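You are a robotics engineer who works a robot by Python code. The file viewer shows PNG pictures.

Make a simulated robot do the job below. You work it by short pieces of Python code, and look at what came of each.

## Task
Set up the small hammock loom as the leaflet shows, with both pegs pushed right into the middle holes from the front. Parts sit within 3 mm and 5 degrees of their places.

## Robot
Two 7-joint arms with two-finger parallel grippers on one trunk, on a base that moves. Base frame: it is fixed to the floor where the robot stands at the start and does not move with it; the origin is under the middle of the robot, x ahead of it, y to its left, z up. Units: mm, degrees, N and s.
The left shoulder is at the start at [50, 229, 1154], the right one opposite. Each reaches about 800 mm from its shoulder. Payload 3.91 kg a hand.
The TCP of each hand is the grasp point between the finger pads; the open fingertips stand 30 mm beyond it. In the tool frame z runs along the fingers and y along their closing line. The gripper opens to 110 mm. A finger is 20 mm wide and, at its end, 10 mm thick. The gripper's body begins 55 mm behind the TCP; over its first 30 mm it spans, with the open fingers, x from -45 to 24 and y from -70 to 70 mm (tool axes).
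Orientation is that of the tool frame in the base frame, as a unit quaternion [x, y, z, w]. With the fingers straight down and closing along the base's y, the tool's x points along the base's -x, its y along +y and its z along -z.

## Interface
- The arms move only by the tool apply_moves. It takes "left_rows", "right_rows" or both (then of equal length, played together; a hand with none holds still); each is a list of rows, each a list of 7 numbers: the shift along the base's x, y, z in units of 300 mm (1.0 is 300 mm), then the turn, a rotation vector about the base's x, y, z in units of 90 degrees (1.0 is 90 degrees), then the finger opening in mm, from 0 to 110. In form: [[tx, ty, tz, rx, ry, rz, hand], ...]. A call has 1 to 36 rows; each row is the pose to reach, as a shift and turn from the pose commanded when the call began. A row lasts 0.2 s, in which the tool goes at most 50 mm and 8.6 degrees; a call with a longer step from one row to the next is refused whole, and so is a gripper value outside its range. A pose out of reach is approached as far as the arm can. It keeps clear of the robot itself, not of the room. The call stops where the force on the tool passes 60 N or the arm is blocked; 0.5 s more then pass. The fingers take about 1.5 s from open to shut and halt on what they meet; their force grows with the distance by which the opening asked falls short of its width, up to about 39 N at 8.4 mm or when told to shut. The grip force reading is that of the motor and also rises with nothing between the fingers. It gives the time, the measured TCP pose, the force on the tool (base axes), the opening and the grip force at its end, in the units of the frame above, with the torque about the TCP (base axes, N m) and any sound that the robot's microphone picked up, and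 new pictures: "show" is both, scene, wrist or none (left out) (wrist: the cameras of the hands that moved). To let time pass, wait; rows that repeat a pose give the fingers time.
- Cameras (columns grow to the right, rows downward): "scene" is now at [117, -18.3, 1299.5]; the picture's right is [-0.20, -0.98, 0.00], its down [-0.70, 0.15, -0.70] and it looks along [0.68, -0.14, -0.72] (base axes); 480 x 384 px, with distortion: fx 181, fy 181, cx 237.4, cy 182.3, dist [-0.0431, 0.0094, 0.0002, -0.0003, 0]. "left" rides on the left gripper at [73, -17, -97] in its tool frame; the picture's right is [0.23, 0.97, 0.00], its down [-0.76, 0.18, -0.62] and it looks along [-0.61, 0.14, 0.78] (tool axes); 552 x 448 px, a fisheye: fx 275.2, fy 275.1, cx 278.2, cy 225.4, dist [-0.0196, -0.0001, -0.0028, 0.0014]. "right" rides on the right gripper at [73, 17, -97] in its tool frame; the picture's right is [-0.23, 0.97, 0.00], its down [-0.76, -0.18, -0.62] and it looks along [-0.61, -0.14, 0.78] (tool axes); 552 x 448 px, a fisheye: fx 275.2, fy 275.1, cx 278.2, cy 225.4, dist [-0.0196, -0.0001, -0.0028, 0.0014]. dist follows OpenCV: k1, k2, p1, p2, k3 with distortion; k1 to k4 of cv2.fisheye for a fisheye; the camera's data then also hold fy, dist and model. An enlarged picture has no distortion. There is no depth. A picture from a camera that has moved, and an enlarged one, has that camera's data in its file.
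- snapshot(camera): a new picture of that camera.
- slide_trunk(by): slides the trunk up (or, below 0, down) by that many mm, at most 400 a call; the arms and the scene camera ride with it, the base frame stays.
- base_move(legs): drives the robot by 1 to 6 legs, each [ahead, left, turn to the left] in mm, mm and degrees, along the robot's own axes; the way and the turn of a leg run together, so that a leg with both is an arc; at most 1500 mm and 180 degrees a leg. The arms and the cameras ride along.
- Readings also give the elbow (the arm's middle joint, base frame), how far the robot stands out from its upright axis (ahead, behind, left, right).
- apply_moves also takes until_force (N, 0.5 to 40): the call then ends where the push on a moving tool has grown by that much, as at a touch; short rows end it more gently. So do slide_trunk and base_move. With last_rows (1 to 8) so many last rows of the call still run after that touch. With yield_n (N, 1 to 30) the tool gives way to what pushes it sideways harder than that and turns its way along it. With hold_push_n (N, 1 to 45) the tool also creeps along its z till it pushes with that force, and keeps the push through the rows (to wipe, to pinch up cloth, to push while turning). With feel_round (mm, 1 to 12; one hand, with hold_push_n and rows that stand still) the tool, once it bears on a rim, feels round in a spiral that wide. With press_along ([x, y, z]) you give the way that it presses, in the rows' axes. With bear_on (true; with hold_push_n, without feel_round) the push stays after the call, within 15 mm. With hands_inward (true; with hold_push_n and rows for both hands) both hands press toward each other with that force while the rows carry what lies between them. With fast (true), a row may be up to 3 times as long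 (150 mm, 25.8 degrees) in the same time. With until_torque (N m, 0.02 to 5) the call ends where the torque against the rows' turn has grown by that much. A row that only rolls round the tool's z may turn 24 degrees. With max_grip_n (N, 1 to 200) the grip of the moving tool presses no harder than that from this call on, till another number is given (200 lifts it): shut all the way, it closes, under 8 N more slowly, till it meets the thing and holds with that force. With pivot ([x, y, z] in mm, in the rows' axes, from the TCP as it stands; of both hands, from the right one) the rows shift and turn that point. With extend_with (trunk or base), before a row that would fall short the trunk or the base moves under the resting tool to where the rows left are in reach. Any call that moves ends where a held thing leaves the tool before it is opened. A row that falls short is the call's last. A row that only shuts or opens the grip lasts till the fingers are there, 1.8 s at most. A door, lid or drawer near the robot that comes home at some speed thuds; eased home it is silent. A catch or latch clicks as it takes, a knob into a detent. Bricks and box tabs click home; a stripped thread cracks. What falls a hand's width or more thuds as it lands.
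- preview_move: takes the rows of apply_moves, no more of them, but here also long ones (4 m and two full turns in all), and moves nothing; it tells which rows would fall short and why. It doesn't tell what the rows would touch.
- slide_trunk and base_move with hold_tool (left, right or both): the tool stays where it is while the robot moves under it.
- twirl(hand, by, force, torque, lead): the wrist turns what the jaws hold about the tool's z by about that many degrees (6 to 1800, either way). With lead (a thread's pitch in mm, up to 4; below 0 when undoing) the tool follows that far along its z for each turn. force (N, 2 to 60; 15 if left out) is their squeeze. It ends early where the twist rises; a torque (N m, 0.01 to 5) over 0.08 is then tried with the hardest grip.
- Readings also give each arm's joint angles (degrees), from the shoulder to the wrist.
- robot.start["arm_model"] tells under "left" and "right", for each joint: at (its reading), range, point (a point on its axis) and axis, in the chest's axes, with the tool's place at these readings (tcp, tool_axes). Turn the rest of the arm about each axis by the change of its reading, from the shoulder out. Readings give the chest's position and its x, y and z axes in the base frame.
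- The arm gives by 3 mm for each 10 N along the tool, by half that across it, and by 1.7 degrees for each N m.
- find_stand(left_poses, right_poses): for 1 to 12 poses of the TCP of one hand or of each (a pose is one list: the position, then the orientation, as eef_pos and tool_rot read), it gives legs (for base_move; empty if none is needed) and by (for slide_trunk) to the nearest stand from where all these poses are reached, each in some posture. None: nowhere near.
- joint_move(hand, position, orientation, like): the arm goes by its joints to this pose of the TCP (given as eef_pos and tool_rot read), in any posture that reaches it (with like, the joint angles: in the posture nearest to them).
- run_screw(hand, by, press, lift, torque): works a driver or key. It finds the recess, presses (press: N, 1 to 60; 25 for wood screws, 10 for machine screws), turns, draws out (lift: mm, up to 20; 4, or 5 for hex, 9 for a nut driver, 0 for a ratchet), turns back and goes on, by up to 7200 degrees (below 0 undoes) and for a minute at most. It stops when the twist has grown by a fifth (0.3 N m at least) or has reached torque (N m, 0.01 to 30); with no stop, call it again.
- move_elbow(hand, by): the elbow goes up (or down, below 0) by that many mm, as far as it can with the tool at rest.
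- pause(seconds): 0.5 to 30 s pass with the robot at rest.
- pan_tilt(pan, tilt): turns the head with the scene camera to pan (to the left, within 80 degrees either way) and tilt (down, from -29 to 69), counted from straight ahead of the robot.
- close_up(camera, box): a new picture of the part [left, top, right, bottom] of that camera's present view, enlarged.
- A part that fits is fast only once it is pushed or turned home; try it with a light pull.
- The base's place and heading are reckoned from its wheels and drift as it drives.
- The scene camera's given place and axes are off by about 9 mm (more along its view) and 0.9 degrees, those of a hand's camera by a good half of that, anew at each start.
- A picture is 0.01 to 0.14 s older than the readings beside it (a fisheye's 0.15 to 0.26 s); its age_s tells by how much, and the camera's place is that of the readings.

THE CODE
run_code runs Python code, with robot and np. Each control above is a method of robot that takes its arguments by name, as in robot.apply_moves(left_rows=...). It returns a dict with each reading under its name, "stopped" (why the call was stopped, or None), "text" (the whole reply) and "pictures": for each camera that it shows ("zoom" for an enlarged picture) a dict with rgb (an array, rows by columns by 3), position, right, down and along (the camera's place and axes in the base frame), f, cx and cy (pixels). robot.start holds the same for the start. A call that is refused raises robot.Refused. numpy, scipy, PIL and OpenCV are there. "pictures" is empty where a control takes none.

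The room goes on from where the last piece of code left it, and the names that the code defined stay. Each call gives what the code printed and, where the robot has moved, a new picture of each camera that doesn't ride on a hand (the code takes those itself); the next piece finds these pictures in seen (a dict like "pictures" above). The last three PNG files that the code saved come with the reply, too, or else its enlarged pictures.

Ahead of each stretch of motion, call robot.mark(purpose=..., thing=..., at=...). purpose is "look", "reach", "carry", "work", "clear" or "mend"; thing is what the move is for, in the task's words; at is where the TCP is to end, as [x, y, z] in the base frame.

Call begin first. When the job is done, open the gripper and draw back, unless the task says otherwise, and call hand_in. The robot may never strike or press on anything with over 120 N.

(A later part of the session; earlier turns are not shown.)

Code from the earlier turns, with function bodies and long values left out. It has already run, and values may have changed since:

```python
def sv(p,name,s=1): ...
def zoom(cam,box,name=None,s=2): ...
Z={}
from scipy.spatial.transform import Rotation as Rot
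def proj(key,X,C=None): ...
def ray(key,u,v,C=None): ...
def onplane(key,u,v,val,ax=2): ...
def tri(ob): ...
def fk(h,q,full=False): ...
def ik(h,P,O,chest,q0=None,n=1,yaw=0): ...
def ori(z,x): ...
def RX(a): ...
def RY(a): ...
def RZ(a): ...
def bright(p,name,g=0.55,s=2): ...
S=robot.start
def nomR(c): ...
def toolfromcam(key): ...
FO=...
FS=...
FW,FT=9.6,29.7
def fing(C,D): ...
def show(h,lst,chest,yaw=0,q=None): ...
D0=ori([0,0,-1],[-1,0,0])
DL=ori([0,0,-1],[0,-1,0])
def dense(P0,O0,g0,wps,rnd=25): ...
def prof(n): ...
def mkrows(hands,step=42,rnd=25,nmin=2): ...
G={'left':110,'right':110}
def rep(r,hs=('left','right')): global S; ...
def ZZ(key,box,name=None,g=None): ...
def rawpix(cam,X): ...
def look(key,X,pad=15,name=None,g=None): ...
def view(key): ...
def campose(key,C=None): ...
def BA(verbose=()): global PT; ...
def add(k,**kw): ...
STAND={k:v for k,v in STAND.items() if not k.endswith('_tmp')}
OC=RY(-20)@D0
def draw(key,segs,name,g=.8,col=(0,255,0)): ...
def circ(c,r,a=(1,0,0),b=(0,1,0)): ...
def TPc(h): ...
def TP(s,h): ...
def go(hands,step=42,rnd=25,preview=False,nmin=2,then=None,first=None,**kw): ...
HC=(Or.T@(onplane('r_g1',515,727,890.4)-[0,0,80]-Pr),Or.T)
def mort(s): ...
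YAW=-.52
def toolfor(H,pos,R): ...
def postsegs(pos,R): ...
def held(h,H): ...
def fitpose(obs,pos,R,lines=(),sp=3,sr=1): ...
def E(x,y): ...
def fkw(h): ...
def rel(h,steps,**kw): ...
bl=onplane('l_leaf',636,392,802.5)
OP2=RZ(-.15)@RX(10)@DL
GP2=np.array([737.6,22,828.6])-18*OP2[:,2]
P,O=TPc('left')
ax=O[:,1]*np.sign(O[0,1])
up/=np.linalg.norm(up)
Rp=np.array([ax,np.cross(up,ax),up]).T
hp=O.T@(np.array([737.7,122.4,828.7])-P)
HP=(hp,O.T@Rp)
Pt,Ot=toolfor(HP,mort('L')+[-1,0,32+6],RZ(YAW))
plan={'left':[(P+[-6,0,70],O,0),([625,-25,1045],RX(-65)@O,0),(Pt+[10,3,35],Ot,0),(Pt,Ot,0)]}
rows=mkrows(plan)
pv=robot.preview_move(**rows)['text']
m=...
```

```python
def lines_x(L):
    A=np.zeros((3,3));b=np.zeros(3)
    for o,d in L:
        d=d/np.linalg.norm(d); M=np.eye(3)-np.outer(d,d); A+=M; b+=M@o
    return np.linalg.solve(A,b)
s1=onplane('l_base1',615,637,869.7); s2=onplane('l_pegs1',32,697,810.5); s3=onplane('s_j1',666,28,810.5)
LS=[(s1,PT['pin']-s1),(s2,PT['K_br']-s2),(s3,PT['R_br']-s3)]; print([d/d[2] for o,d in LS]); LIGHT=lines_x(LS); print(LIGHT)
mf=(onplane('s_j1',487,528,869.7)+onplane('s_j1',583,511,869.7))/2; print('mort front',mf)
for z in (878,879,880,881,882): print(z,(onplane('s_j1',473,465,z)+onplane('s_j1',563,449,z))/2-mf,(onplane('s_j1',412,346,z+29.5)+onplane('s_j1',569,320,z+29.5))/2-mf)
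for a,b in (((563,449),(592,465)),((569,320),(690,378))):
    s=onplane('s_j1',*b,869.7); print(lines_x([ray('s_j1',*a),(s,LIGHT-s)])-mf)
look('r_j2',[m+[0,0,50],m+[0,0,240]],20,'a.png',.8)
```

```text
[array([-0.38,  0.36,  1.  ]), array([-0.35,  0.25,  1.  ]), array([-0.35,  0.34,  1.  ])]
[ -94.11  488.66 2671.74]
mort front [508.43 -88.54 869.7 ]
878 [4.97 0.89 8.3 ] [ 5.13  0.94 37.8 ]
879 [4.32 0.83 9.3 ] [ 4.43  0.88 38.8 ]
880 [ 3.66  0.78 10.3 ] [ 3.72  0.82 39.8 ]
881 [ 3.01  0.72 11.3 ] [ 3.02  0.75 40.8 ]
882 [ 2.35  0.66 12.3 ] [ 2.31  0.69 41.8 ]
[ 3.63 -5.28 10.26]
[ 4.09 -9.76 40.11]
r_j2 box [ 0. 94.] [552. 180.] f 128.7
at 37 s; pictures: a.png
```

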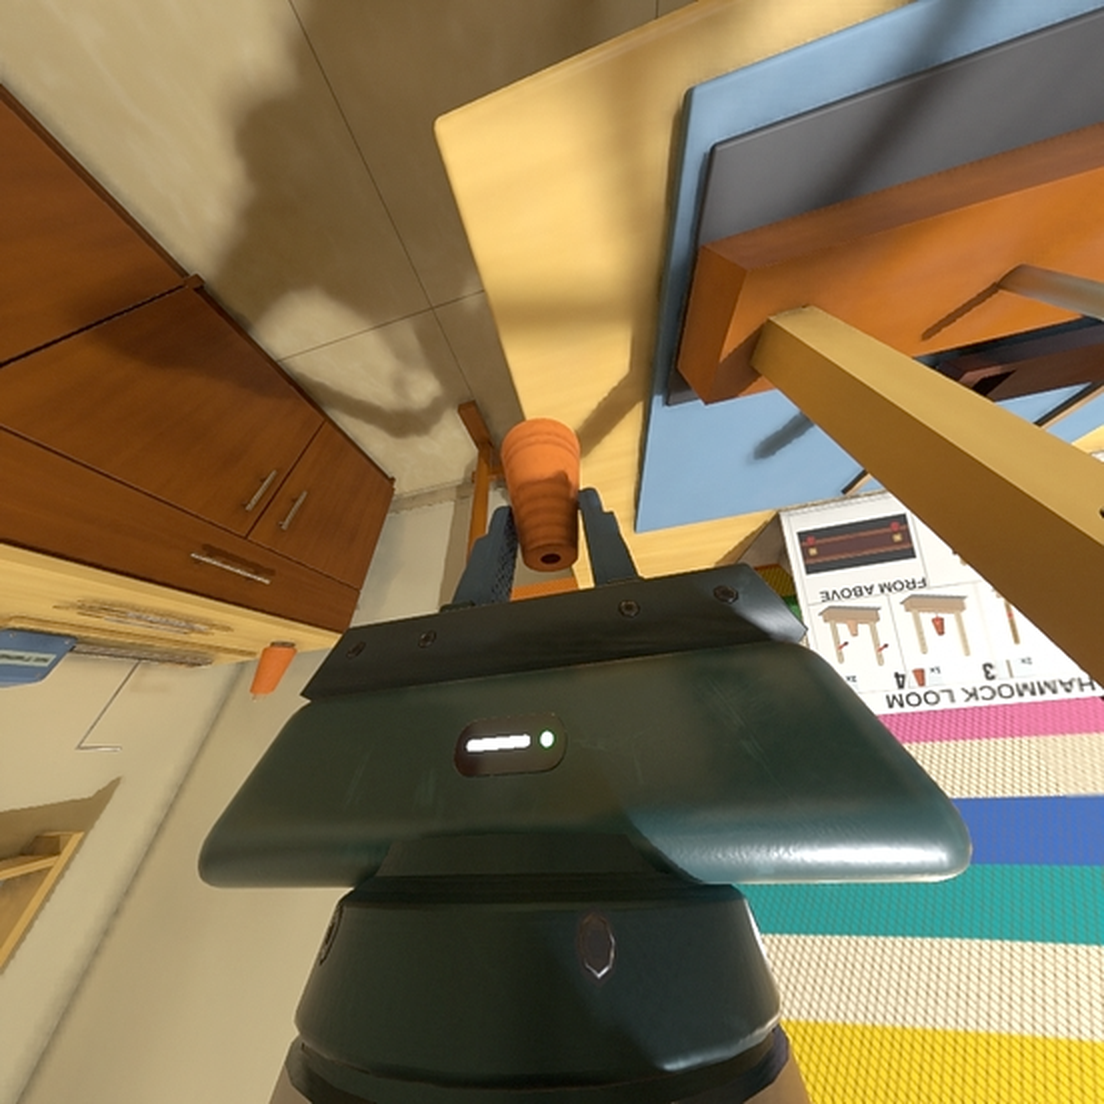

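```python
P,O=TPc('left')
robot.mark(purpose='work',thing='second post into the left mortise',at=(P+[-3.5,-.7,-40]).round().tolist())
r=rel('left',[[-3.8,-.7,-z] for z in (0.5,3,7,11,15,19,23,27,31,35,39,42,45,48,51)],until_force=12)
look('s_j2',[m+[x,y,z] for x in(-32,22) for y in(-22,30) for z in(-5,25)],3,'a.png',.8)
```

```text
t 39.9 stopped stopped in row 14 (left hand): the force on the tool changed by as much as was asked; the commanded pose now lies on the row's line, as far along as the tool got
left [516.9, -69.8, 976.8] F [1.5, 0.3, -0.1] M [-0.02, -0.14, -0.03] w 19.3 38.3 q [48.9, 49.3, -67.5, 112.2, -45.4, 34.4, -74.9] el [347.0, 362.7, 1022.0]
  >> left joints allow a turn about the tool's z of: [110.0, -330.0]
  >> stops so far: 1
  >> stopped in row 14 (left hand): the force on the tool changed by as much as was asked; the commanded pose now lies on the row's line, as far along as the tool got
chest [127.1, -92.4, 1154.1]
moved [ -2.59  -0.06 -39.26] now [517.24 -70.2  977.45]
s_j2 box [193. 204.] [222. 236.] f 2153.5
at 40 s; pictures: scene, a.png
```

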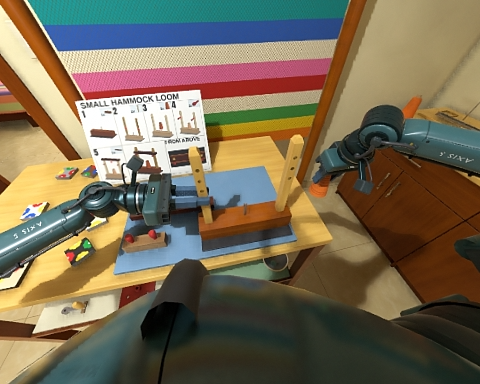

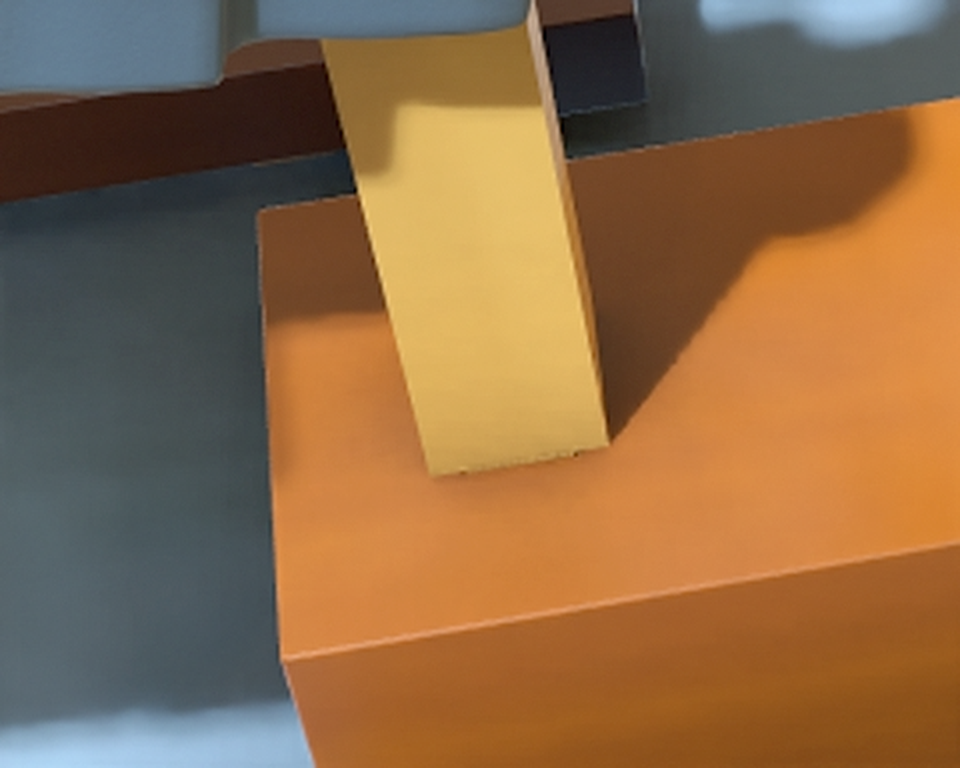

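```python
def track(h,poses,chest,q):
    for (n0,P0,O0),(nm,P1,O1) in zip(poses[:-1],poses[1:]):
        rv=Rot.from_matrix(O1@O0.T).as_rotvec(); em=0
        for t in np.linspace(0,1,6)[1:]:
            e,q,el=ik(h,np.array(P0)*(1-t)+np.array(P1)*t,Rot.from_rotvec(rv*t).as_matrix()@O0,np.array(chest),q)[0]; em=max(em,e)
        print('   ',nm,round(em,1),q.round(0),'el',el.round(0),'wr',(np.array(P1)-190*O1[:,2]).round(0))
P,O=TPc('left')
for bx in (127,70,30):
  for b,psi in ((45,-45),(45,-70),(35,-45),(55,-60)):
    print('bx',bx,'b',b,psi); Oi=ori([np.cos(np.radians(b)),-np.sin(np.radians(b)),0],[0,1,0]); Op=RZ(psi)@RY(-b)@D0
    track('left',[('now',P+[bx-127,70,20],O),('pick',np.array([511,62,862])-18*Op[:,2],Op),('up',np.array([511,62,920])-18*Op[:,2],Op),('preL',np.array([450,-89,1030])-18*Oi[:,2],Oi),('insL',np.array([488,-89,1030])-18*Oi[:,2],Oi),('preR',np.array([450,-290,1030])-18*Oi[:,2],Oi)],[bx,-92,1154],S['left_joint angles'])
  show('left',[('bar',[614,20,848],DL),('barhi',[518,-189,1150],DL)],[bx,-92,1154],q=[80,31,-100,92,-99,76,-27])
  show('right',[('cone',[430,-300,1010],OC),('cone',[430,-189,1010],OC),('cone',[511,-189,1010],OC),('cone',[511,-189,947],OC)],[bx,-92,1154],q=S['right_joint angles'])
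print([onplane('s_pegs',u,v,511.3,0) for u,v in ((557,298),(663,283),(576,355),(683,335),(610,398),(677,390),(572,275),(646,268))])
print([onplane('l_p1',u,v,511.0,0) for u,v in ((524,957),(494,930),(536,925),(494,903),(515,902),(500,915))])
```

```text
pick 0.0 [  68.   67.  -94.  133. -132.   48. -147.] el [ 307.  414. 1100.] wr [ 427.  146. 1032.]
    up 0.0 [  77.   69.  -92.  138. -121.   53. -149.] el [ 304.  419. 1125.] wr [ 427.  146. 1090.]
    preL 53.0 [ 123.  -23. -139.  144. -164.  115. -107.] el [ 420.    4. 1294.] wr [ 280.   30. 1030.]
    insL 42.4 [ 130.  -23. -143.  144. -164.  107. -100.] el [ 401.    5. 1324.] wr [ 318.   30. 1030.]
    preR 24.6 [ 114.  -23. -117.  121. -164.   96. -137.] el [ 435.   -1. 1258.] wr [ 280. -171. 1030.]
bx 127 b 55 -60
    pick 1.8 [  90.   71. -129.  126. -139.    5. -156.] el [ 292.  425. 1142.] wr [426. 210. 981.]
    up 0.5 [ 117.   71. -147.  132. -114.    6. -172.] el [ 282.  428. 1188.] wr [ 426.  210. 1039.]
    preL 103.2 [ 111.   43. -115.  144. -164.   37. -172.] el [ 404.  334. 1233.] wr [ 331.   81. 1030.]
    insL 100.6 [ 111.   44. -114.  144. -164.   40. -172.] el [ 400.  339. 1231.] wr [ 369.   81. 1030.]
    preR 88.1 [ 131.  -23. -119.  125. -164.   78. -125.] el [ 393.   -0. 1330.] wr [ 331. -120. 1030.]
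    left bar [614, 20, 848] 0.0 [  82.   28. -100.   88.  -97.   76.  -29.] el [ 457.  266. 1111.] wr [ 614.   20. 1038.]
    left barhi [518, -189, 1150] 0.0 [123.  -3. -95.  75. -57.  92. -12.] el [ 438.  100. 1319.] wr [ 518. -189. 1340.]
    right cone [430, -300, 1010] 25.0 [ 153.   45. -147.  144.  -84.   55. -100.] el [ 293. -534. 1347.] wr [ 365. -300. 1189.]
    right cone [430, -189, 1010] 0.0 [ 125.   31. -111.  143.  -93.   72.  -70.] el [ 408. -462. 1306.] wr [ 365. -189. 1189.]
    right cone [511, -189, 1010] 0.0 [ 110.   35. -103.  128.  -98.   80.  -86.] el [ 427. -485. 1240.] wr [ 446. -189. 1189.]
    right cone [511, -189, 947] 0.0 [  99.   35. -106.  129. -111.   79.  -83.] el [ 440. -482. 1192.] wr [ 446. -189. 1126.]
bx 70 b 45 -45
    pick 0.0 [  69.   65.  -97.  124. -135.   32. -148.] el [ 257.  410. 1099.] wr [ 407.  166. 1009.]
    up 0.0 [  79.   68.  -97.  128. -124.   37. -152.] el [ 252.  417. 1126.] wr [ 407.  166. 1067.]
    preL 87.3 [ 106.   38. -110.  144. -164.   57. -172.] el [ 366.  315. 1217.] wr [ 303.   58. 1030.]
    insL 86.6 [ 107.   40. -111.  140. -164.   52. -172.] el [ 361.  322. 1220.] wr [ 341.   58. 1030.]
    preR 82.6 [ 127.  -23. -125.  117. -164.   78. -125.] el [ 350.    1. 1313.] wr [ 303. -143. 1030.]
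bx 70 b 45 -70
    pick 27.3 [ 110.   51. -147.  117. -111.    2. -172.] el [ 317.  371. 1208.] wr [ 461.  200. 1009.]
    up 32.8 [ 120.   54. -147.  123. -105.    9. -172.] el [ 295.  380. 1236.] wr [ 461.  200. 1067.]
    preL 87.3 [ 106.   38. -110.  144. -164.   57. -172.] el [ 366.  315. 1217.] wr [ 303.   58. 1030.]
    insL 86.6 [ 107.   40. -111.  140. -164.   52. -172.] el [ 361.  322. 1220.] wr [ 341.   58. 1030.]
    preR 82.6 [ 127.  -23. -125.  117. -164.   78. -125.] el [ 350.    1. 1313.] wr [ 303. -143. 1030.]
bx 70 b 35 -45
    pick 0.0 [  78.   61. -102.  122. -123.   43. -152.] el [ 285.  398. 1116.] wr [ 427.  146. 1032.]
    up 0.0 [  84.   63.  -97.  126. -113.   49. -155.] el [ 278.  404. 1136.] wr [ 427.  146. 1090.]
    preL 58.3 [ 134.  -23. -144.  144. -164.  102.  -98.] el [ 332.    5. 1339.] wr [ 280.   30. 1030.]
    insL 46.7 [ 137.  -23. -147.  139. -164.   95.  -96.] el [ 325.    6. 1347.] wr [ 318.   30. 1030.]
    preR 35.5 [ 119.  -23. -123.  115. -164.   87. -130.] el [ 369.    0. 1279.] wr [ 280. -171. 1030.]
bx 70 b 55 -60
    pick 8.4 [  99.   61. -137.  116. -141.   -3. -145.] el [ 285.  400. 1166.] wr [426. 210. 981.]
    up 3.6 [ 116.   60. -147.  121. -164.   -3. -115.] el [ 274.  401. 1211.] wr [ 426.  210. 1039.]
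    preL 92.2 [ 111.   44. -114.  144. -164.   42. -172.] el [ 341.  341. 1231.] wr [ 331.   81. 1030.]
    insL 92.2 [ 111.   44. -116.  136. -164.   34. -172.] el [ 342.  340. 1232.] wr [ 369.   81. 1030.]
    preR 88.0 [ 100.    2. -104.  118. -164.   58. -172.] el [ 426.  131. 1206.] wr [ 331. -120. 1030.]
    left bar [614, 20, 848] 0.0 [ 82.  21. -98.  71. -94.  77. -40.] el [ 412.  232. 1108.] wr [ 614.   20. 1038.]
    left barhi [518, -189, 1150] 0.0 [121.  -7. -99.  61. -57.  94. -24.] el [ 384.   78. 1307.] wr [ 518. -189. 1340.]
    right cone [430, -300, 1010] 0.0 [ 103.   63.  -96.  140. -101.   85. -102.] el [ 276. -587. 1189.] wr [ 365. -300. 1189.]
    right cone [430, -189, 1010] 0.0 [ 111.   35. -103.  133.  -98.   80.  -82.] el [ 368. -484. 1246.] wr [ 365. -189. 1189.]
    right cone [511, -189, 1010] 0.0 [ 107.   34. -102.  117.  -99.   79.  -96.] el [ 377. -479. 1228.] wr [ 446. -189. 1189.]
    right cone [511, -189, 947] 0.0 [  97.   34. -104.  117. -109.   77.  -93.] el [ 386. -478. 1184.] wr [ 446. -189. 1126.]
bx 30 b 45 -45
    pick 0.0 [  79.   60. -105.  116. -128.   28. -151.] el [ 246.  397. 1116.] wr [ 407.  166. 1009.]
    up 0.0 [  86.   63. -103.  120. -117.   34. -156.] el [ 238.  404. 1138.] wr [ 407.  166. 1067.]
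    preL 86.1 [ 107.   40. -111.  139. -164.   52. -172.] el [ 321.  322. 1220.] wr [ 303.   58. 1030.]
    insL 86.0 [ 108.   40. -113.  132. -164.   44. -172.] el [ 321.  321. 1222.] wr [ 341.   58. 1030.]
    preR 82.1 [ 128.  -23. -128.  112. -164.   72. -123.] el [ 308.    1. 1315.] wr [ 303. -143. 1030.]
bx 30 b 45 -70
    pick 34.1 [ 108.   45. -147.  103. -164.  -14. -116.] el [ 300.  349. 1207.] wr [ 461.  200. 1009.]
    up 34.5 [ 115.   48. -147.  108. -164.  -14. -113.] el [ 282.  360. 1229.] wr [ 461.  200. 1067.]
    preL 86.1 [ 107.   40. -111.  139. -164.   52. -172.] el [ 321.  322. 1220.] wr [ 303.   58. 1030.]
    insL 86.0 [ 108.   40. -113.  132. -164.   44. -172.] el [ 321.  321. 1222.] wr [ 341.   58. 1030.]
    preR 82.1 [ 128.  -23. -128.  112. -164.   72. -123.] el [ 308.    1. 1315.] wr [ 303. -143. 1030.]
bx 30 b 35 -45
    pick 0.0 [  83.   56. -105.  114. -116.   39. -157.] el [ 267.  383. 1127.] wr [ 427.  146. 1032.]
    up 0.0 [  87.   58.  -98.  117. -108.   47. -161.] el [ 259.  391. 1141.] wr [ 427.  146. 1090.]
    preL 81.0 [ 102.   34. -107.  141. -164.   70. -172.] el [ 343.  294. 1206.] wr [ 280.   30. 1030.]
    insL 80.9 [ 104.   35. -109.  134. -164.   61. -172.] el [ 340.  298. 1210.] wr [ 318.   30. 1030.]
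    preR 43.6 [ 121.  -23. -127.  110. -164.   80. -127.] el [ 325.    1. 1288.] wr [ 280. -171. 1030.]
bx 30 b 55 -60
    pick 13.8 [ 102.   54. -140.  107. -143.   -8. -138.] el [ 274.  379. 1178.] wr [426. 210. 981.]
    up 0.0 [ 116.   54. -147.  113. -158.   -8. -116.] el [ 261.  380. 1224.] wr [ 426.  210. 1039.]
    preL 91.9 [ 111.   44. -116.  136. -164.   34. -172.] el [ 302.  340. 1231.] wr [ 331.   81. 1030.]
    insL 91.8 [ 111.   43. -117.  128. -164.   26. -172.] el [ 307.  335. 1230.] wr [ 369.   81. 1030.]
    preR 87.5 [ 101.    4. -106.  112. -164.   50. -172.] el [ 386.  142. 1208.] wr [ 331. -120. 1030.]
    left bar [614, 20, 848] 0.0 [ 81.  15. -97.  55. -92.  78. -49.] el [ 380.  198. 1103.] wr [ 614.   20. 1038.]
    left barhi [518, -189, 1150] 0.0 [ 117.  -12. -100.   46.  -60.   98.  -32.] el [ 347.   53. 1289.] wr [ 518. -189. 1340.]
    right cone [430, -300, 1010] 0.0 [ 102.   60.  -96.  131. -101.   83. -107.] el [ 251. -578. 1189.] wr [ 365. -300. 1189.]
    right cone [430, -189, 1010] 0.0 [ 109.   35. -103.  125.  -98.   80.  -89.] el [ 331. -484. 1236.] wr [ 365. -189. 1189.]
    right cone [511, -189, 1010] 0.0 [ 105.   32. -101.  108.  -98.   78. -103.] el [ 344. -470. 1221.] wr [ 446. -189. 1189.]
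    right cone [511, -189, 947] 0.0 [  96.   32. -103.  108. -108.   75. -100.] el [ 352. -469. 1179.] wr [ 446. -189. 1126.]
[array([511.3 ,  71.25, 868.21]), array([511.3 ,  54.03, 867.99]), array([511.3 ,  71.22, 853.58]), array([511.3 ,  53.29, 854.5 ]), array([511.3 ,  68.06, 841.4 ]), array([511.3 ,  56.87, 840.79]), array([511.3 ,  67.78, 873.17]), array([511.3 ,  55.99, 872.2 ])]
[array([511.  ,  61.31, 874.59]), array([511.  ,  72.61, 853.78]), array([511.  ,  49.77, 862.42]), array([511.  ,  67.43, 839.49]), array([511.  ,  55.8 , 845.65]), array([511.  ,  66.33, 847.75])]
at 40 s; pictures: none, as the robot has not moved
```

```python
for bx,by in ((127,-92),(70,-92),(30,-92)):
  for b,psi in ((45,-45),(45,-70),(55,-70)):
    print('bx',bx,'b',b,psi); Oi=ori([np.cos(np.radians(b)),-np.sin(np.radians(b)),0],[0,1,0]); Op=RZ(psi)@RY(-b)@D0
    track('left',[('now',np.array([511,62,920])-18*Op[:,2],Op),('pick',np.array([511,62,862])-18*Op[:,2],Op),('up',np.array([511,62,920])-18*Op[:,2],Op),('preL',np.array([450,-89,1030])-18*Oi[:,2],Oi),('insL',np.array([488,-89,1030])-18*Oi[:,2],Oi),('preR',np.array([450,-290,1030])-18*Oi[:,2],Oi),('pick2',np.array([511,122,862])-18*Op[:,2],Op)],[bx,by,1154],[50,60,-70,120,30,-25,10])
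```

```text
bx 127 b 45 -45
    pick 0.0 [ 22.  67. -50. 134.  42. -45.  21.] el [ 240.  415. 1032.] wr [ 407.  166. 1009.]
    up 0.0 [ 35.  71. -53. 140.  51. -49.  24.] el [ 254.  425. 1065.] wr [ 407.  166. 1067.]
    preL 41.2 [ -17.   15.  -31.  144.   26.  -29. -109.] el [103. 206. 860.] wr [ 303.   58. 1030.]
    insL 23.5 [ -8.  15. -30. 144.  22. -38. -98.] el [151. 210. 853.] wr [ 341.   58. 1030.]
    preR 0.0 [ 30.   0. -80. 122. -34. -60. -37.] el [334. 120. 887.] wr [ 303. -143. 1030.]
    pick2 7.4 [-12.  58.  -7. 132.  59. -52.  -9.] el [161. 398. 986.] wr [ 407.  226. 1009.]
bx 127 b 45 -70
    pick 0.0 [ 24.  65. -45. 123.  82. -47. -30.] el [ 248.  412. 1029.] wr [ 461.  200. 1009.]
    up 0.0 [ 33.  69. -45. 128.  87. -51. -25.] el [ 257.  421. 1057.] wr [ 461.  200. 1067.]
    preL 37.1 [ -17.   15.  -31.  144.   26.  -29. -109.] el [103. 206. 860.] wr [ 303.   58. 1030.]
    insL 23.5 [ -8.  16. -30. 144.  22. -38. -98.] el [152. 210. 853.] wr [ 341.   58. 1030.]
    preR 0.0 [ 30.   0. -80. 122. -34. -60. -37.] el [334. 120. 887.] wr [ 303. -143. 1030.]
    pick2 0.0 [  7.  69. -25. 120.  94. -51. -46.] el [ 209.  423. 1037.] wr [ 461.  260. 1009.]
bx 127 b 55 -70
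    pick 0.0 [  5.  59. -25. 121.  90. -46. -46.] el [209. 398. 989.] wr [453. 222. 981.]
    up 0.0 [  9.  63. -22. 126.  92. -50. -37.] el [ 219.  410. 1011.] wr [ 453.  222. 1039.]
    preL 19.1 [ -1.  36. -37. 144.  28. -24. -87.] el [191. 311. 897.] wr [ 331.   81. 1030.]
    insL 12.7 [ 20.  47. -51. 142.   3. -25. -49.] el [265. 351. 947.] wr [ 369.   81. 1030.]
    preR 0.0 [ 36.   6. -79. 124. -23. -51. -37.] el [361. 152. 904.] wr [ 331. -120. 1030.]
    pick2 0.0 [  2.  72. -25. 116. 111. -41. -63.] el [ 199.  428. 1049.] wr [453. 282. 981.]
bx 70 b 45 -45
    pick 0.0 [ 31.  60. -52. 124.  51. -46.  12.] el [ 216.  399. 1017.] wr [ 407.  166. 1009.]
    up 0.0 [ 43.  64. -56. 128.  58. -50.  16.] el [ 230.  409. 1053.] wr [ 407.  166. 1067.]
    preL 0.0 [ 20.  41. -54. 142. -12. -37. -41.] el [215. 326. 927.] wr [ 303.   58. 1030.]
    insL 0.0 [ 23.  38. -50. 136.  -4. -33. -45.] el [229. 317. 926.] wr [ 341.   58. 1030.]
    preR 0.0 [ 41.   4. -79. 116. -27. -56. -29.] el [327. 137. 923.] wr [ 303. -143. 1030.]
    pick2 0.0 [ 15.  65. -33. 121.  64. -44.  -4.] el [ 172.  413. 1022.] wr [ 407.  226. 1009.]
bx 70 b 45 -70
    pick 0.0 [ 32.  57. -47. 112.  86. -53. -35.] el [ 227.  390. 1009.] wr [ 461.  200. 1009.]
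    up 0.0 [ 42.  61. -49. 116.  90. -56. -30.] el [ 238.  401. 1041.] wr [ 461.  200. 1067.]
    preL 0.0 [ 17.  39. -51. 142.  -9. -36. -45.] el [207. 320. 919.] wr [ 303.   58. 1030.]
    insL 0.0 [ 23.  38. -50. 136.  -4. -33. -45.] el [229. 317. 926.] wr [ 341.   58. 1030.]
    preR 0.0 [ 41.   4. -79. 116. -27. -56. -29.] el [327. 137. 923.] wr [ 303. -143. 1030.]
    pick2 0.0 [ 22.  61. -33. 108.  94. -57. -47.] el [ 196.  403. 1012.] wr [ 461.  260. 1009.]
bx 70 b 55 -70
    pick 0.0 [ 16.  51. -28. 110.  90. -54. -48.] el [192. 371. 964.] wr [453. 222. 981.]
    up 0.0 [ 23.  56. -29. 115.  93. -55. -40.] el [206. 388. 992.] wr [ 453.  222. 1039.]
    preL 0.0 [ 23.  46. -51. 139.   7. -23. -50.] el [220. 349. 950.] wr [ 331.   81. 1030.]
    insL 0.0 [ 29.  45. -52. 132.  13. -20. -52.] el [243. 345. 959.] wr [ 369.   81. 1030.]
    preR 0.0 [ 44.   9. -77. 117. -18. -44. -31.] el [339. 166. 935.] wr [ 331. -120. 1030.]
    pick2 0.0 [ 10.  55. -19. 105.  99. -58. -59.] el [171. 386. 975.] wr [453. 282. 981.]
bx 30 b 45 -45
    pick 0.0 [ 36.  56. -54. 116.  56. -47.   7.] el [ 200.  385. 1010.] wr [ 407.  166. 1009.]
    up 0.0 [ 48.  60. -57. 120.  62. -51.  11.] el [ 214.  396. 1046.] wr [ 407.  166. 1067.]
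    preL 0.0 [ 26.  40. -54. 136.  -7. -33. -39.] el [200. 325. 938.] wr [ 303.   58. 1030.]
    insL 0.0 [ 28.  37. -50. 129.   2. -30. -46.] el [213. 313. 935.] wr [ 341.   58. 1030.]
    preR 0.0 [ 47.   5. -79. 111. -24. -52. -24.] el [310. 146. 946.] wr [ 303. -143. 1030.]
    pick2 0.0 [ 23.  59. -36. 113.  67. -48.  -9.] el [ 160.  397. 1004.] wr [ 407.  226. 1009.]
bx 30 b 45 -70
    pick 0.0 [ 38.  52. -48. 103.  87. -56. -39.] el [ 214.  372. 1002.] wr [ 461.  200. 1009.]
    up 0.0 [ 46.  56. -50. 107.  92. -59. -34.] el [ 225.  384. 1034.] wr [ 461.  200. 1067.]
    preL 0.0 [ 23.  38. -50. 136.  -3. -33. -45.] el [191. 317. 926.] wr [ 303.   58. 1030.]
    insL 0.0 [ 28.  37. -50. 129.   2. -30. -46.] el [213. 313. 935.] wr [ 341.   58. 1030.]
    preR 0.0 [ 47.   5. -79. 111. -24. -52. -24.] el [310. 146. 946.] wr [ 303. -143. 1030.]
    pick2 0.0 [ 31.  56. -38.  99.  94. -60. -50.] el [ 188.  387. 1006.] wr [ 461.  260. 1009.]
bx 30 b 55 -70
    pick 0.0 [ 23.  46. -31. 101.  91. -57. -51.] el [184. 354. 958.] wr [453. 222. 981.]
    up 0.0 [ 30.  51. -33. 106.  94. -58. -43.] el [197. 371. 987.] wr [ 453.  222. 1039.]
    preL 0.0 [ 30.  45. -52. 132.  14. -20. -53.] el [204. 345. 960.] wr [ 331.   81. 1030.]
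    insL 0.0 [ 36.  44. -55. 125.  19. -16. -55.] el [228. 341. 972.] wr [ 369.   81. 1030.]
    preR 0.0 [ 49.  10. -76. 111. -15. -38. -28.] el [315. 171. 954.] wr [ 331. -120. 1030.]
    pick2 0.0 [ 19.  50. -24.  97.  99. -62. -60.] el [165. 370. 967.] wr [453. 282. 981.]
at 40 s; pictures: none, as the robot has not moved
```

```python
P,O=TPc('left')
robot.mark(purpose='clear',thing='second post',at=(P+[2,110,5]).round().tolist())
r=go({'left':[(P+[2,110,5],O,42)]},first={'left':42},step=35)
for k in Z:
    if not k.endswith('_tmp'): STAND.setdefault(k,1)
robot.mark(purpose='carry',thing='yarn cone to the pin',at=[510,-189,947])
r=robot.base_move(legs=[[-88,0,0]]); rep(r); print(r['robot x, y, heading']); CUR=2
look('s_k1',[PT['B_fl'],PT['B_fr'],PT['B_br'],PT['B_bl'],PT['R_br']],6,'a.png')
look('s_k2',[PT['K_fl'],PT['K0_fr'],PT['R_bl'],PT['K0_fl'],PT['R_br']],4,'b.png',.8)
look('r_k1',[PT['B_fl'],PT['B_fr'],PT['B_br'],PT['B_bl']],10,'c.png',.8)
```

```text
t 42.0 stopped None
left [516.6, 36.4, 983.0] F [-0.5, 0.4, 0.1] M [0.03, 0.03, 0.04] w 42.6 0.1 q [39.8, 63.9, -55.7, 110.8, -32.4, 49.1, -87.1] el [281.9, 406.4, 1045.9]
  >> left joints allow a turn about the tool's z of: [110.0, -310.0]
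  >> stops so far: 1
chest [127.2, -92.4, 1154.3]
 err left [-3.39 -2.13  0.29] [ 0.06 -0.09  0.05] cam-tcp [515.85  37.68 982.73]
t 43.3 stopped None
left [427.7, 36.7, 982.3] F [0.3, -0.3, 0.6] M [-0.01, -0.01, 0.03] w 42.6 0.1 q [39.8, 63.8, -55.7, 110.9, -32.5, 49.0, -87.0] el [191.4, 407.8, 1046.6]
right [450.1, -423.9, 955.9] F [-1.1, 0.0, -0.8] M [0.0, 0.03, 0.02] w 36.8 39.4 q [73.2, 79.7, -76.0, 125.4, -108.5, 75.9, -132.7] el [161.2, -622.7, 1135.8]
  >> stops so far: 1
chest [36.6, -93.0, 1154.5]
[34.7, -87.7, 0.3]
s_k1 box [191. 171.] [287. 211.] f 901.4
s_k2 box [125. 173.] [214. 229.] f 954.6
r_k1 box [388. 111.] [552. 183.] f 389.1
at 43 s; pictures: scene, a.png, b.png, c.png
```

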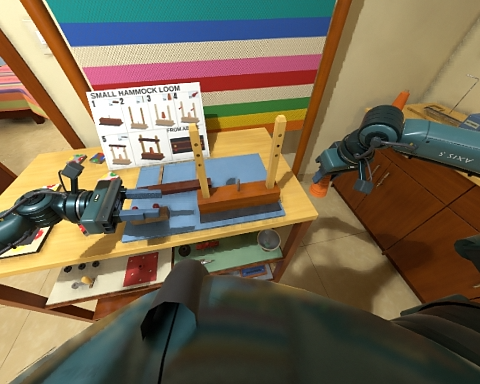

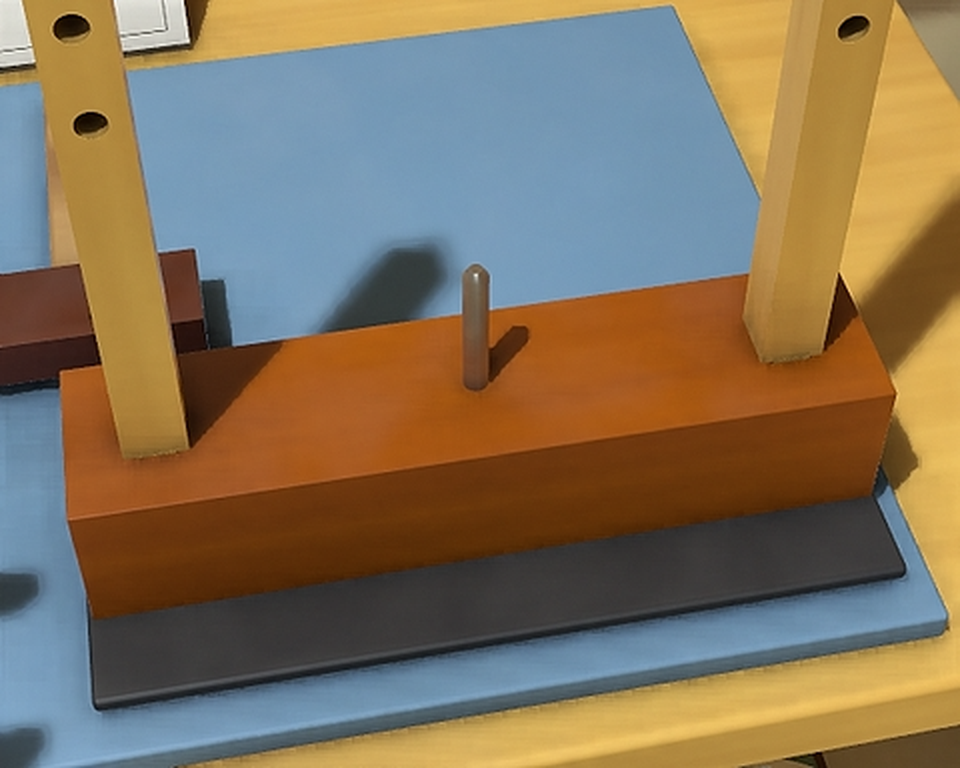

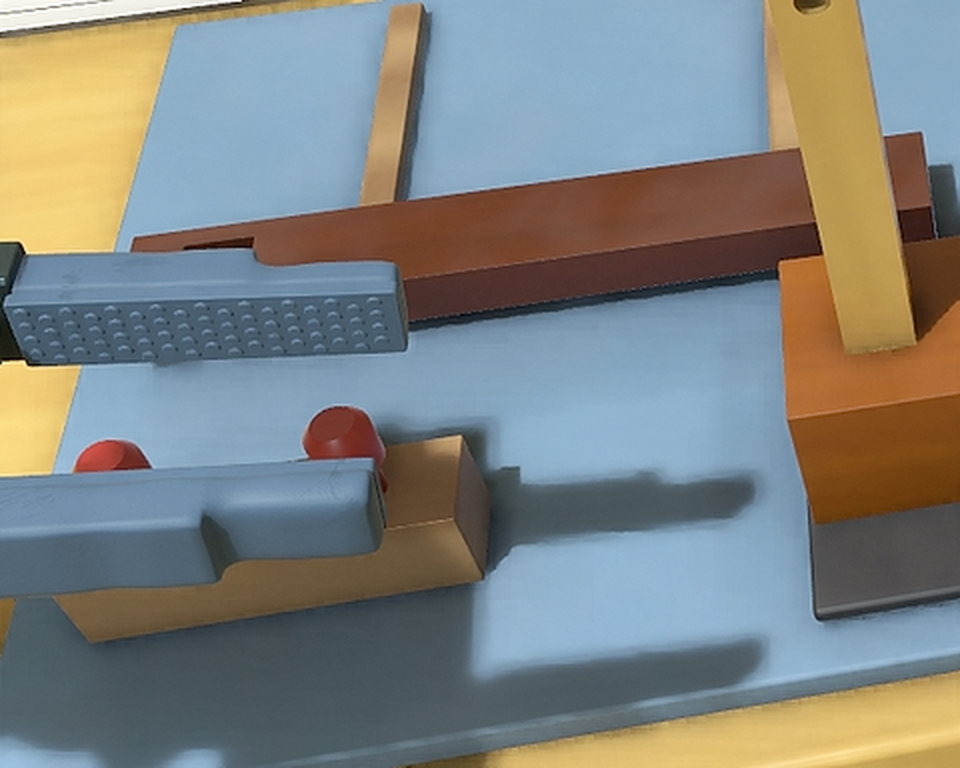

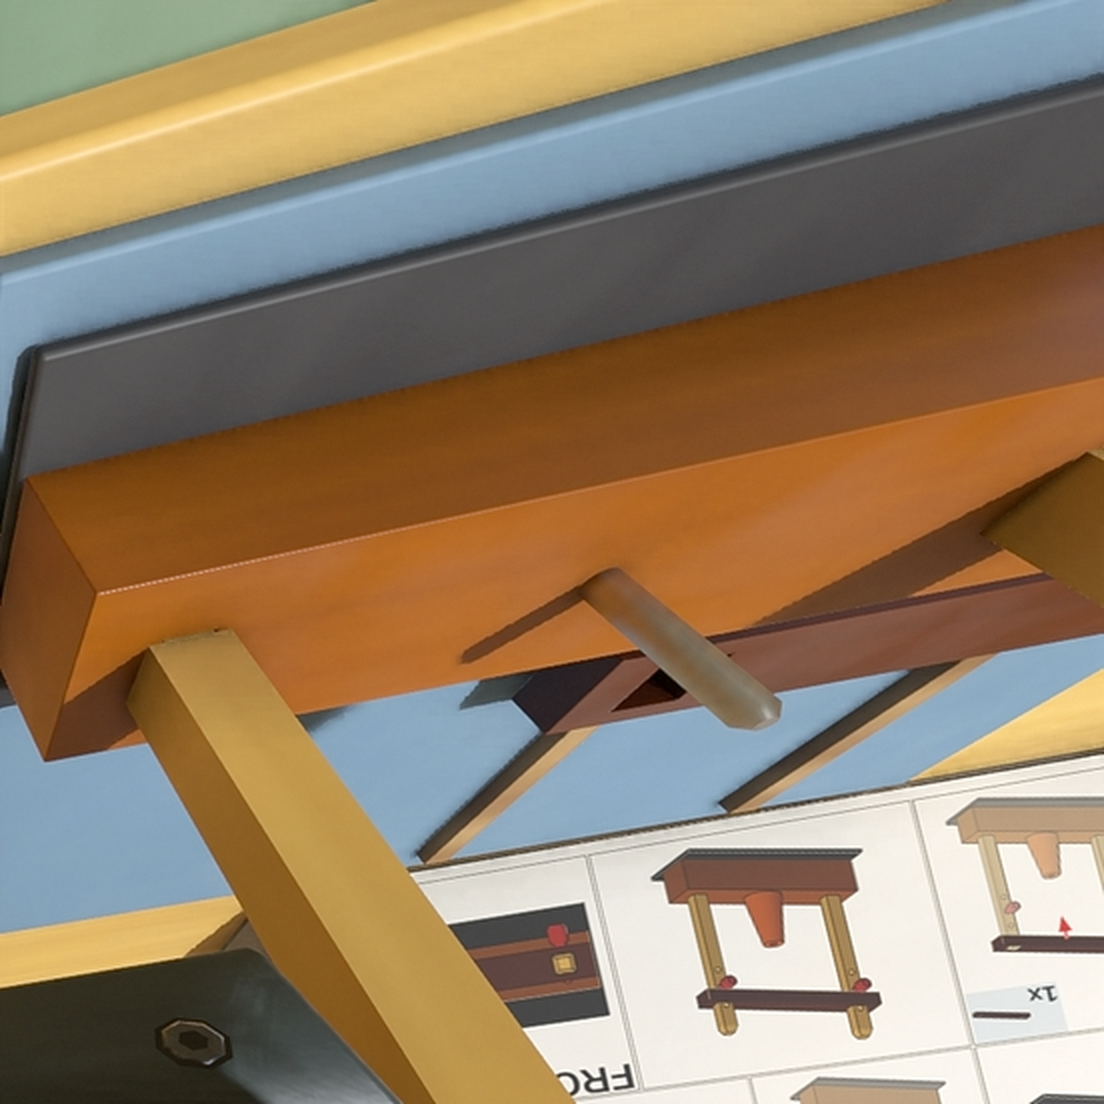

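```python
add('s_k1',B_fl=(68,521),B_bl=(60,371),B_fr=(896,393),pin=(476,268),R_br=(194,249),R_fr=(201,318))
add('s_k2',B_fl=(788,420),B_bl=(778,263),R_br=(922,132),R_fr=(930,206),R_bl=(133,237),K_fr=(454,518),K_br=(461,435),K0_fr=(483,580),K0_fl=(90,643),pegR=(334,425))
add('r_k1',B_fr=(99,595),B_br=(48,761),pin=(776,708),R_br=(546,733))
for k in list(STAND):
    if k.endswith('_tmp'): del STAND[k]
def fing(C,D):
    r=[]; C0={c:C[c] for c in 'slr'}
    for k,x,y,u,v in FO:
        P,O=toolfromcam(k); r+=list((proj(k,P+O@[x*FW,y,FT],C0)-[u,v])/5)
    for k,kk,x,y,u,v in FS:
        P,O=toolfromcam(kk); r+=list((proj(k,P+O@[x*FW,y,FT],C0)-[u,v])/4)
    return np.array(r)
EXTRA=[fing]
BA(('M','pin','peg','R_','K_','B_'))
ZZ('r_g2',[170,60,400,330]); cp,cR=held('right',HC)
draw('r_g2',[circ(cp+cR@[0,0,80],14),circ(cp+cR@[0,0,80],5),circ(cp,26)],'a.png')
look('s_k3',[cp,cp+[0,0,80]],14); draw('s_k3',[circ(cp+cR@[0,0,80],14),circ(cp,26)],'b.png')
look('l_k1',[PT['B_fl'],PT['B_fr'],PT['B_br'],PT['B_bl'],mort('L')+[0,0,240],mort('R')+[0,0,240]],10,'c.png',.8)
```

```text
s [ 2.06  4.77  0.28 -0.15 -0.2  -0.01]
l [-0.5  -3.16 -4.09 -0.34  0.3   0.23]
r [ 1.14  3.24 -2.35  0.34  0.53  0.14]
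('s', np.float64(117.0), np.float64(-18.3), np.float64(1299.5)) [ 0.09  0.41  0.37  0.01 -0.    0.03]
0 [-0.83  0.26  0.16]
('l', np.float64(394.0), np.float64(52.9), np.float64(1260.1)) [-0.55  0.35 -0.47 -0.04 -0.03 -0.01]
('l', np.float64(520.8), np.float64(-38.2), np.float64(1260.7)) [-0.63 -0.04  0.1   0.01 -0.06 -0.04]
1 [-0.5  -0.    0.11]
('s', np.float64(243.3), np.float64(-109.9), np.float64(1299.5)) [-0.26 -0.02  0.33 -0.03 -0.02 -0.01]
('r', np.float64(406.3), np.float64(-296.2), np.float64(1173.5)) [ 0.37  0.38 -0.26 -0.11  0.01 -0.06]
('l', np.float64(697.6), np.float64(-88.6), np.float64(972.1)) [-0.48  0.11 -1.11 -0.01  0.04  0.03]
('s', np.float64(154.1), np.float64(-110.1), np.float64(1299.4)) [-0.58  0.2  -0.21 -0.04 -0.07 -0.03]
('r', np.float64(280.6), np.float64(-205.9), np.float64(1173.4)) [ 0.62  0.23 -0.75 -0.04  0.06 -0.03]
('r', np.float64(437.1), np.float64(-407.3), np.float64(1023.1)) [-0.19  0.31 -0.34  0.01  0.02  0.03]
('s', np.float64(243.4), np.float64(-109.9), np.float64(1299.0)) [-0.28  0.04  0.07 -0.   -0.05  0.01]
('r', np.float64(349.1), np.float64(-405.7), np.float64(1023.6)) [-0.7  -0.92  1.23  0.2  -0.07  0.05]
('r', np.float64(499.0), np.float64(-264.0), np.float64(1016.4)) [ 0.11 -1.46 -0.8   0.06  0.02 -0.  ]
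('s', np.float64(243.3), np.float64(-109.9), np.float64(1299.7)) [-0.1   0.18  0.02 -0.03 -0.02  0.  ]
cost 203.29770402458544 748 240
B_fl [488.56 -59.08 870.12] [0.81 0.74 0.54] [0.8, 0.6, 3.6, 0.8, 0.7, 0.7, 0.4, 1.1, 0.3, 0.3]
B_bl [548.3  -59.35 870.23] [0.83 0.78 0.54] [0.6, 0.2, 1.1, 0.7, 1.0, 0.4, 0.6, 1.4, 0.2, 0.9, 0.5, 1.5]
B_fr [ 486.76 -314.96  870.27] [0.84 0.69 0.54] [0.1, 0.8, 1.7, 0.9, 0.3, 1.0, 0.2, 1.2, 0.1, 3.0]
B_br [ 546.1  -315.57  870.37] [0.88 0.71 0.54] [0.5, 0.5, 0.6, 0.7, 0.3, 0.3, 0.5, 0.9, 0.8]
ML_fl [507.76 -80.17 870.41] [0.82 0.75 0.54] [1.0, 1.5, 0.4, 1.1, 0.6, 1.4, 0.8]
ML_fr [507.66 -93.37 870.22] [0.81 0.75 0.54] [0.4, 0.4, 0.4, 1.1, 1.0, 0.2]
ML_bl [528.93 -80.35 870.29] [0.83 0.76 0.54] [1.9, 0.3, 1.2, 0.1, 1.8, 0.7, 0.7]
ML_br [528.62 -93.63 870.3 ] [0.82 0.76 0.54] [1.0, 1.5, 1.7, 0.3, 0.9, 1.0, 2.3]
MR_fl [ 506.15 -280.75  870.34] [0.83 0.7  0.54] [1.1, 2.4, 0.9, 0.9, 1.4, 1.1, 0.6, 0.9]
MR_fr [ 506.17 -293.8   870.21] [0.84 0.7  0.54] [1.0, 0.4, 1.3, 0.1, 1.5, 1.1, 1.2, 1.6]
MR_bl [ 527.08 -281.19  870.33] [0.84 0.71 0.55] [1.6, 0.5, 0.4, 0.8, 1.0, 0.6, 0.5, 1.7]
MR_br [ 527.12 -294.32  870.31] [0.85 0.71 0.54] [1.3, 0.9, 1.7, 1.1, 0.7, 1.0, 0.2, 1.9]
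pin [ 517.06 -187.09  921.07] [0.77 0.73 0.51] [0.6, 1.5, 1.5, 1.7, 1.4, 1.1, 2.1, 0.0, 1.0, 11.0]
K_fl [495.33 148.4  842.3 ] [0.99 0.91 0.61] [0.5, 1.0, 0.4, 0.6]
K_fr [494.35  38.72 842.29] [0.89 0.81 0.6 ] [1.1, 0.3, 1.5, 0.7, 1.2]
K_bl [524.98 148.35 842.26] [1.   0.93 0.61] [1.4, 0.8, 0.8]
K_br [524.05  38.65 842.38] [0.9  0.83 0.6 ] [1.1, 1.2, 2.1, 1.1, 0.5]
pegL [509.92 123.58 873.46] [0.96 0.89 0.62] [3.0, 0.6, 1.0, 0.9]
pegR [509.4   63.26 873.46] [0.9  0.83 0.59] [3.0, 0.6, 1.4, 1.0, 1.1, 1.5]
R_fl [595.18 150.06 838.2 ] [1.02 0.99 0.61] [0.7, 2.2, 0.5, 1.4, 0.5, 1.1]
R_bl [630.81 150.13 838.23] [1.05 1.02 0.62] [0.6, 0.4, 0.5, 1.4, 0.6, 1.2]
R_fr [ 593.53 -105.69  838.04] [0.86 0.8  0.59] [1.0, 1.3, 1.6, 1.4, 1.3, 2.5, 0.7, 0.9, 2.1, 0.7, 2.0, 0.8]
R_br [ 629.03 -105.97  837.99] [0.88 0.83 0.61] [0.5, 2.5, 1.2, 0.3, 0.7, 1.2, 1.2, 0.5, 0.3, 0.9, 2.2]
s_k3 box [303. 157.] [340. 205.] f 1429.1
l_k1 box [128.   0.] [248. 224.] f 422.0
at 43 s; pictures: a.png, b.png, c.png
```

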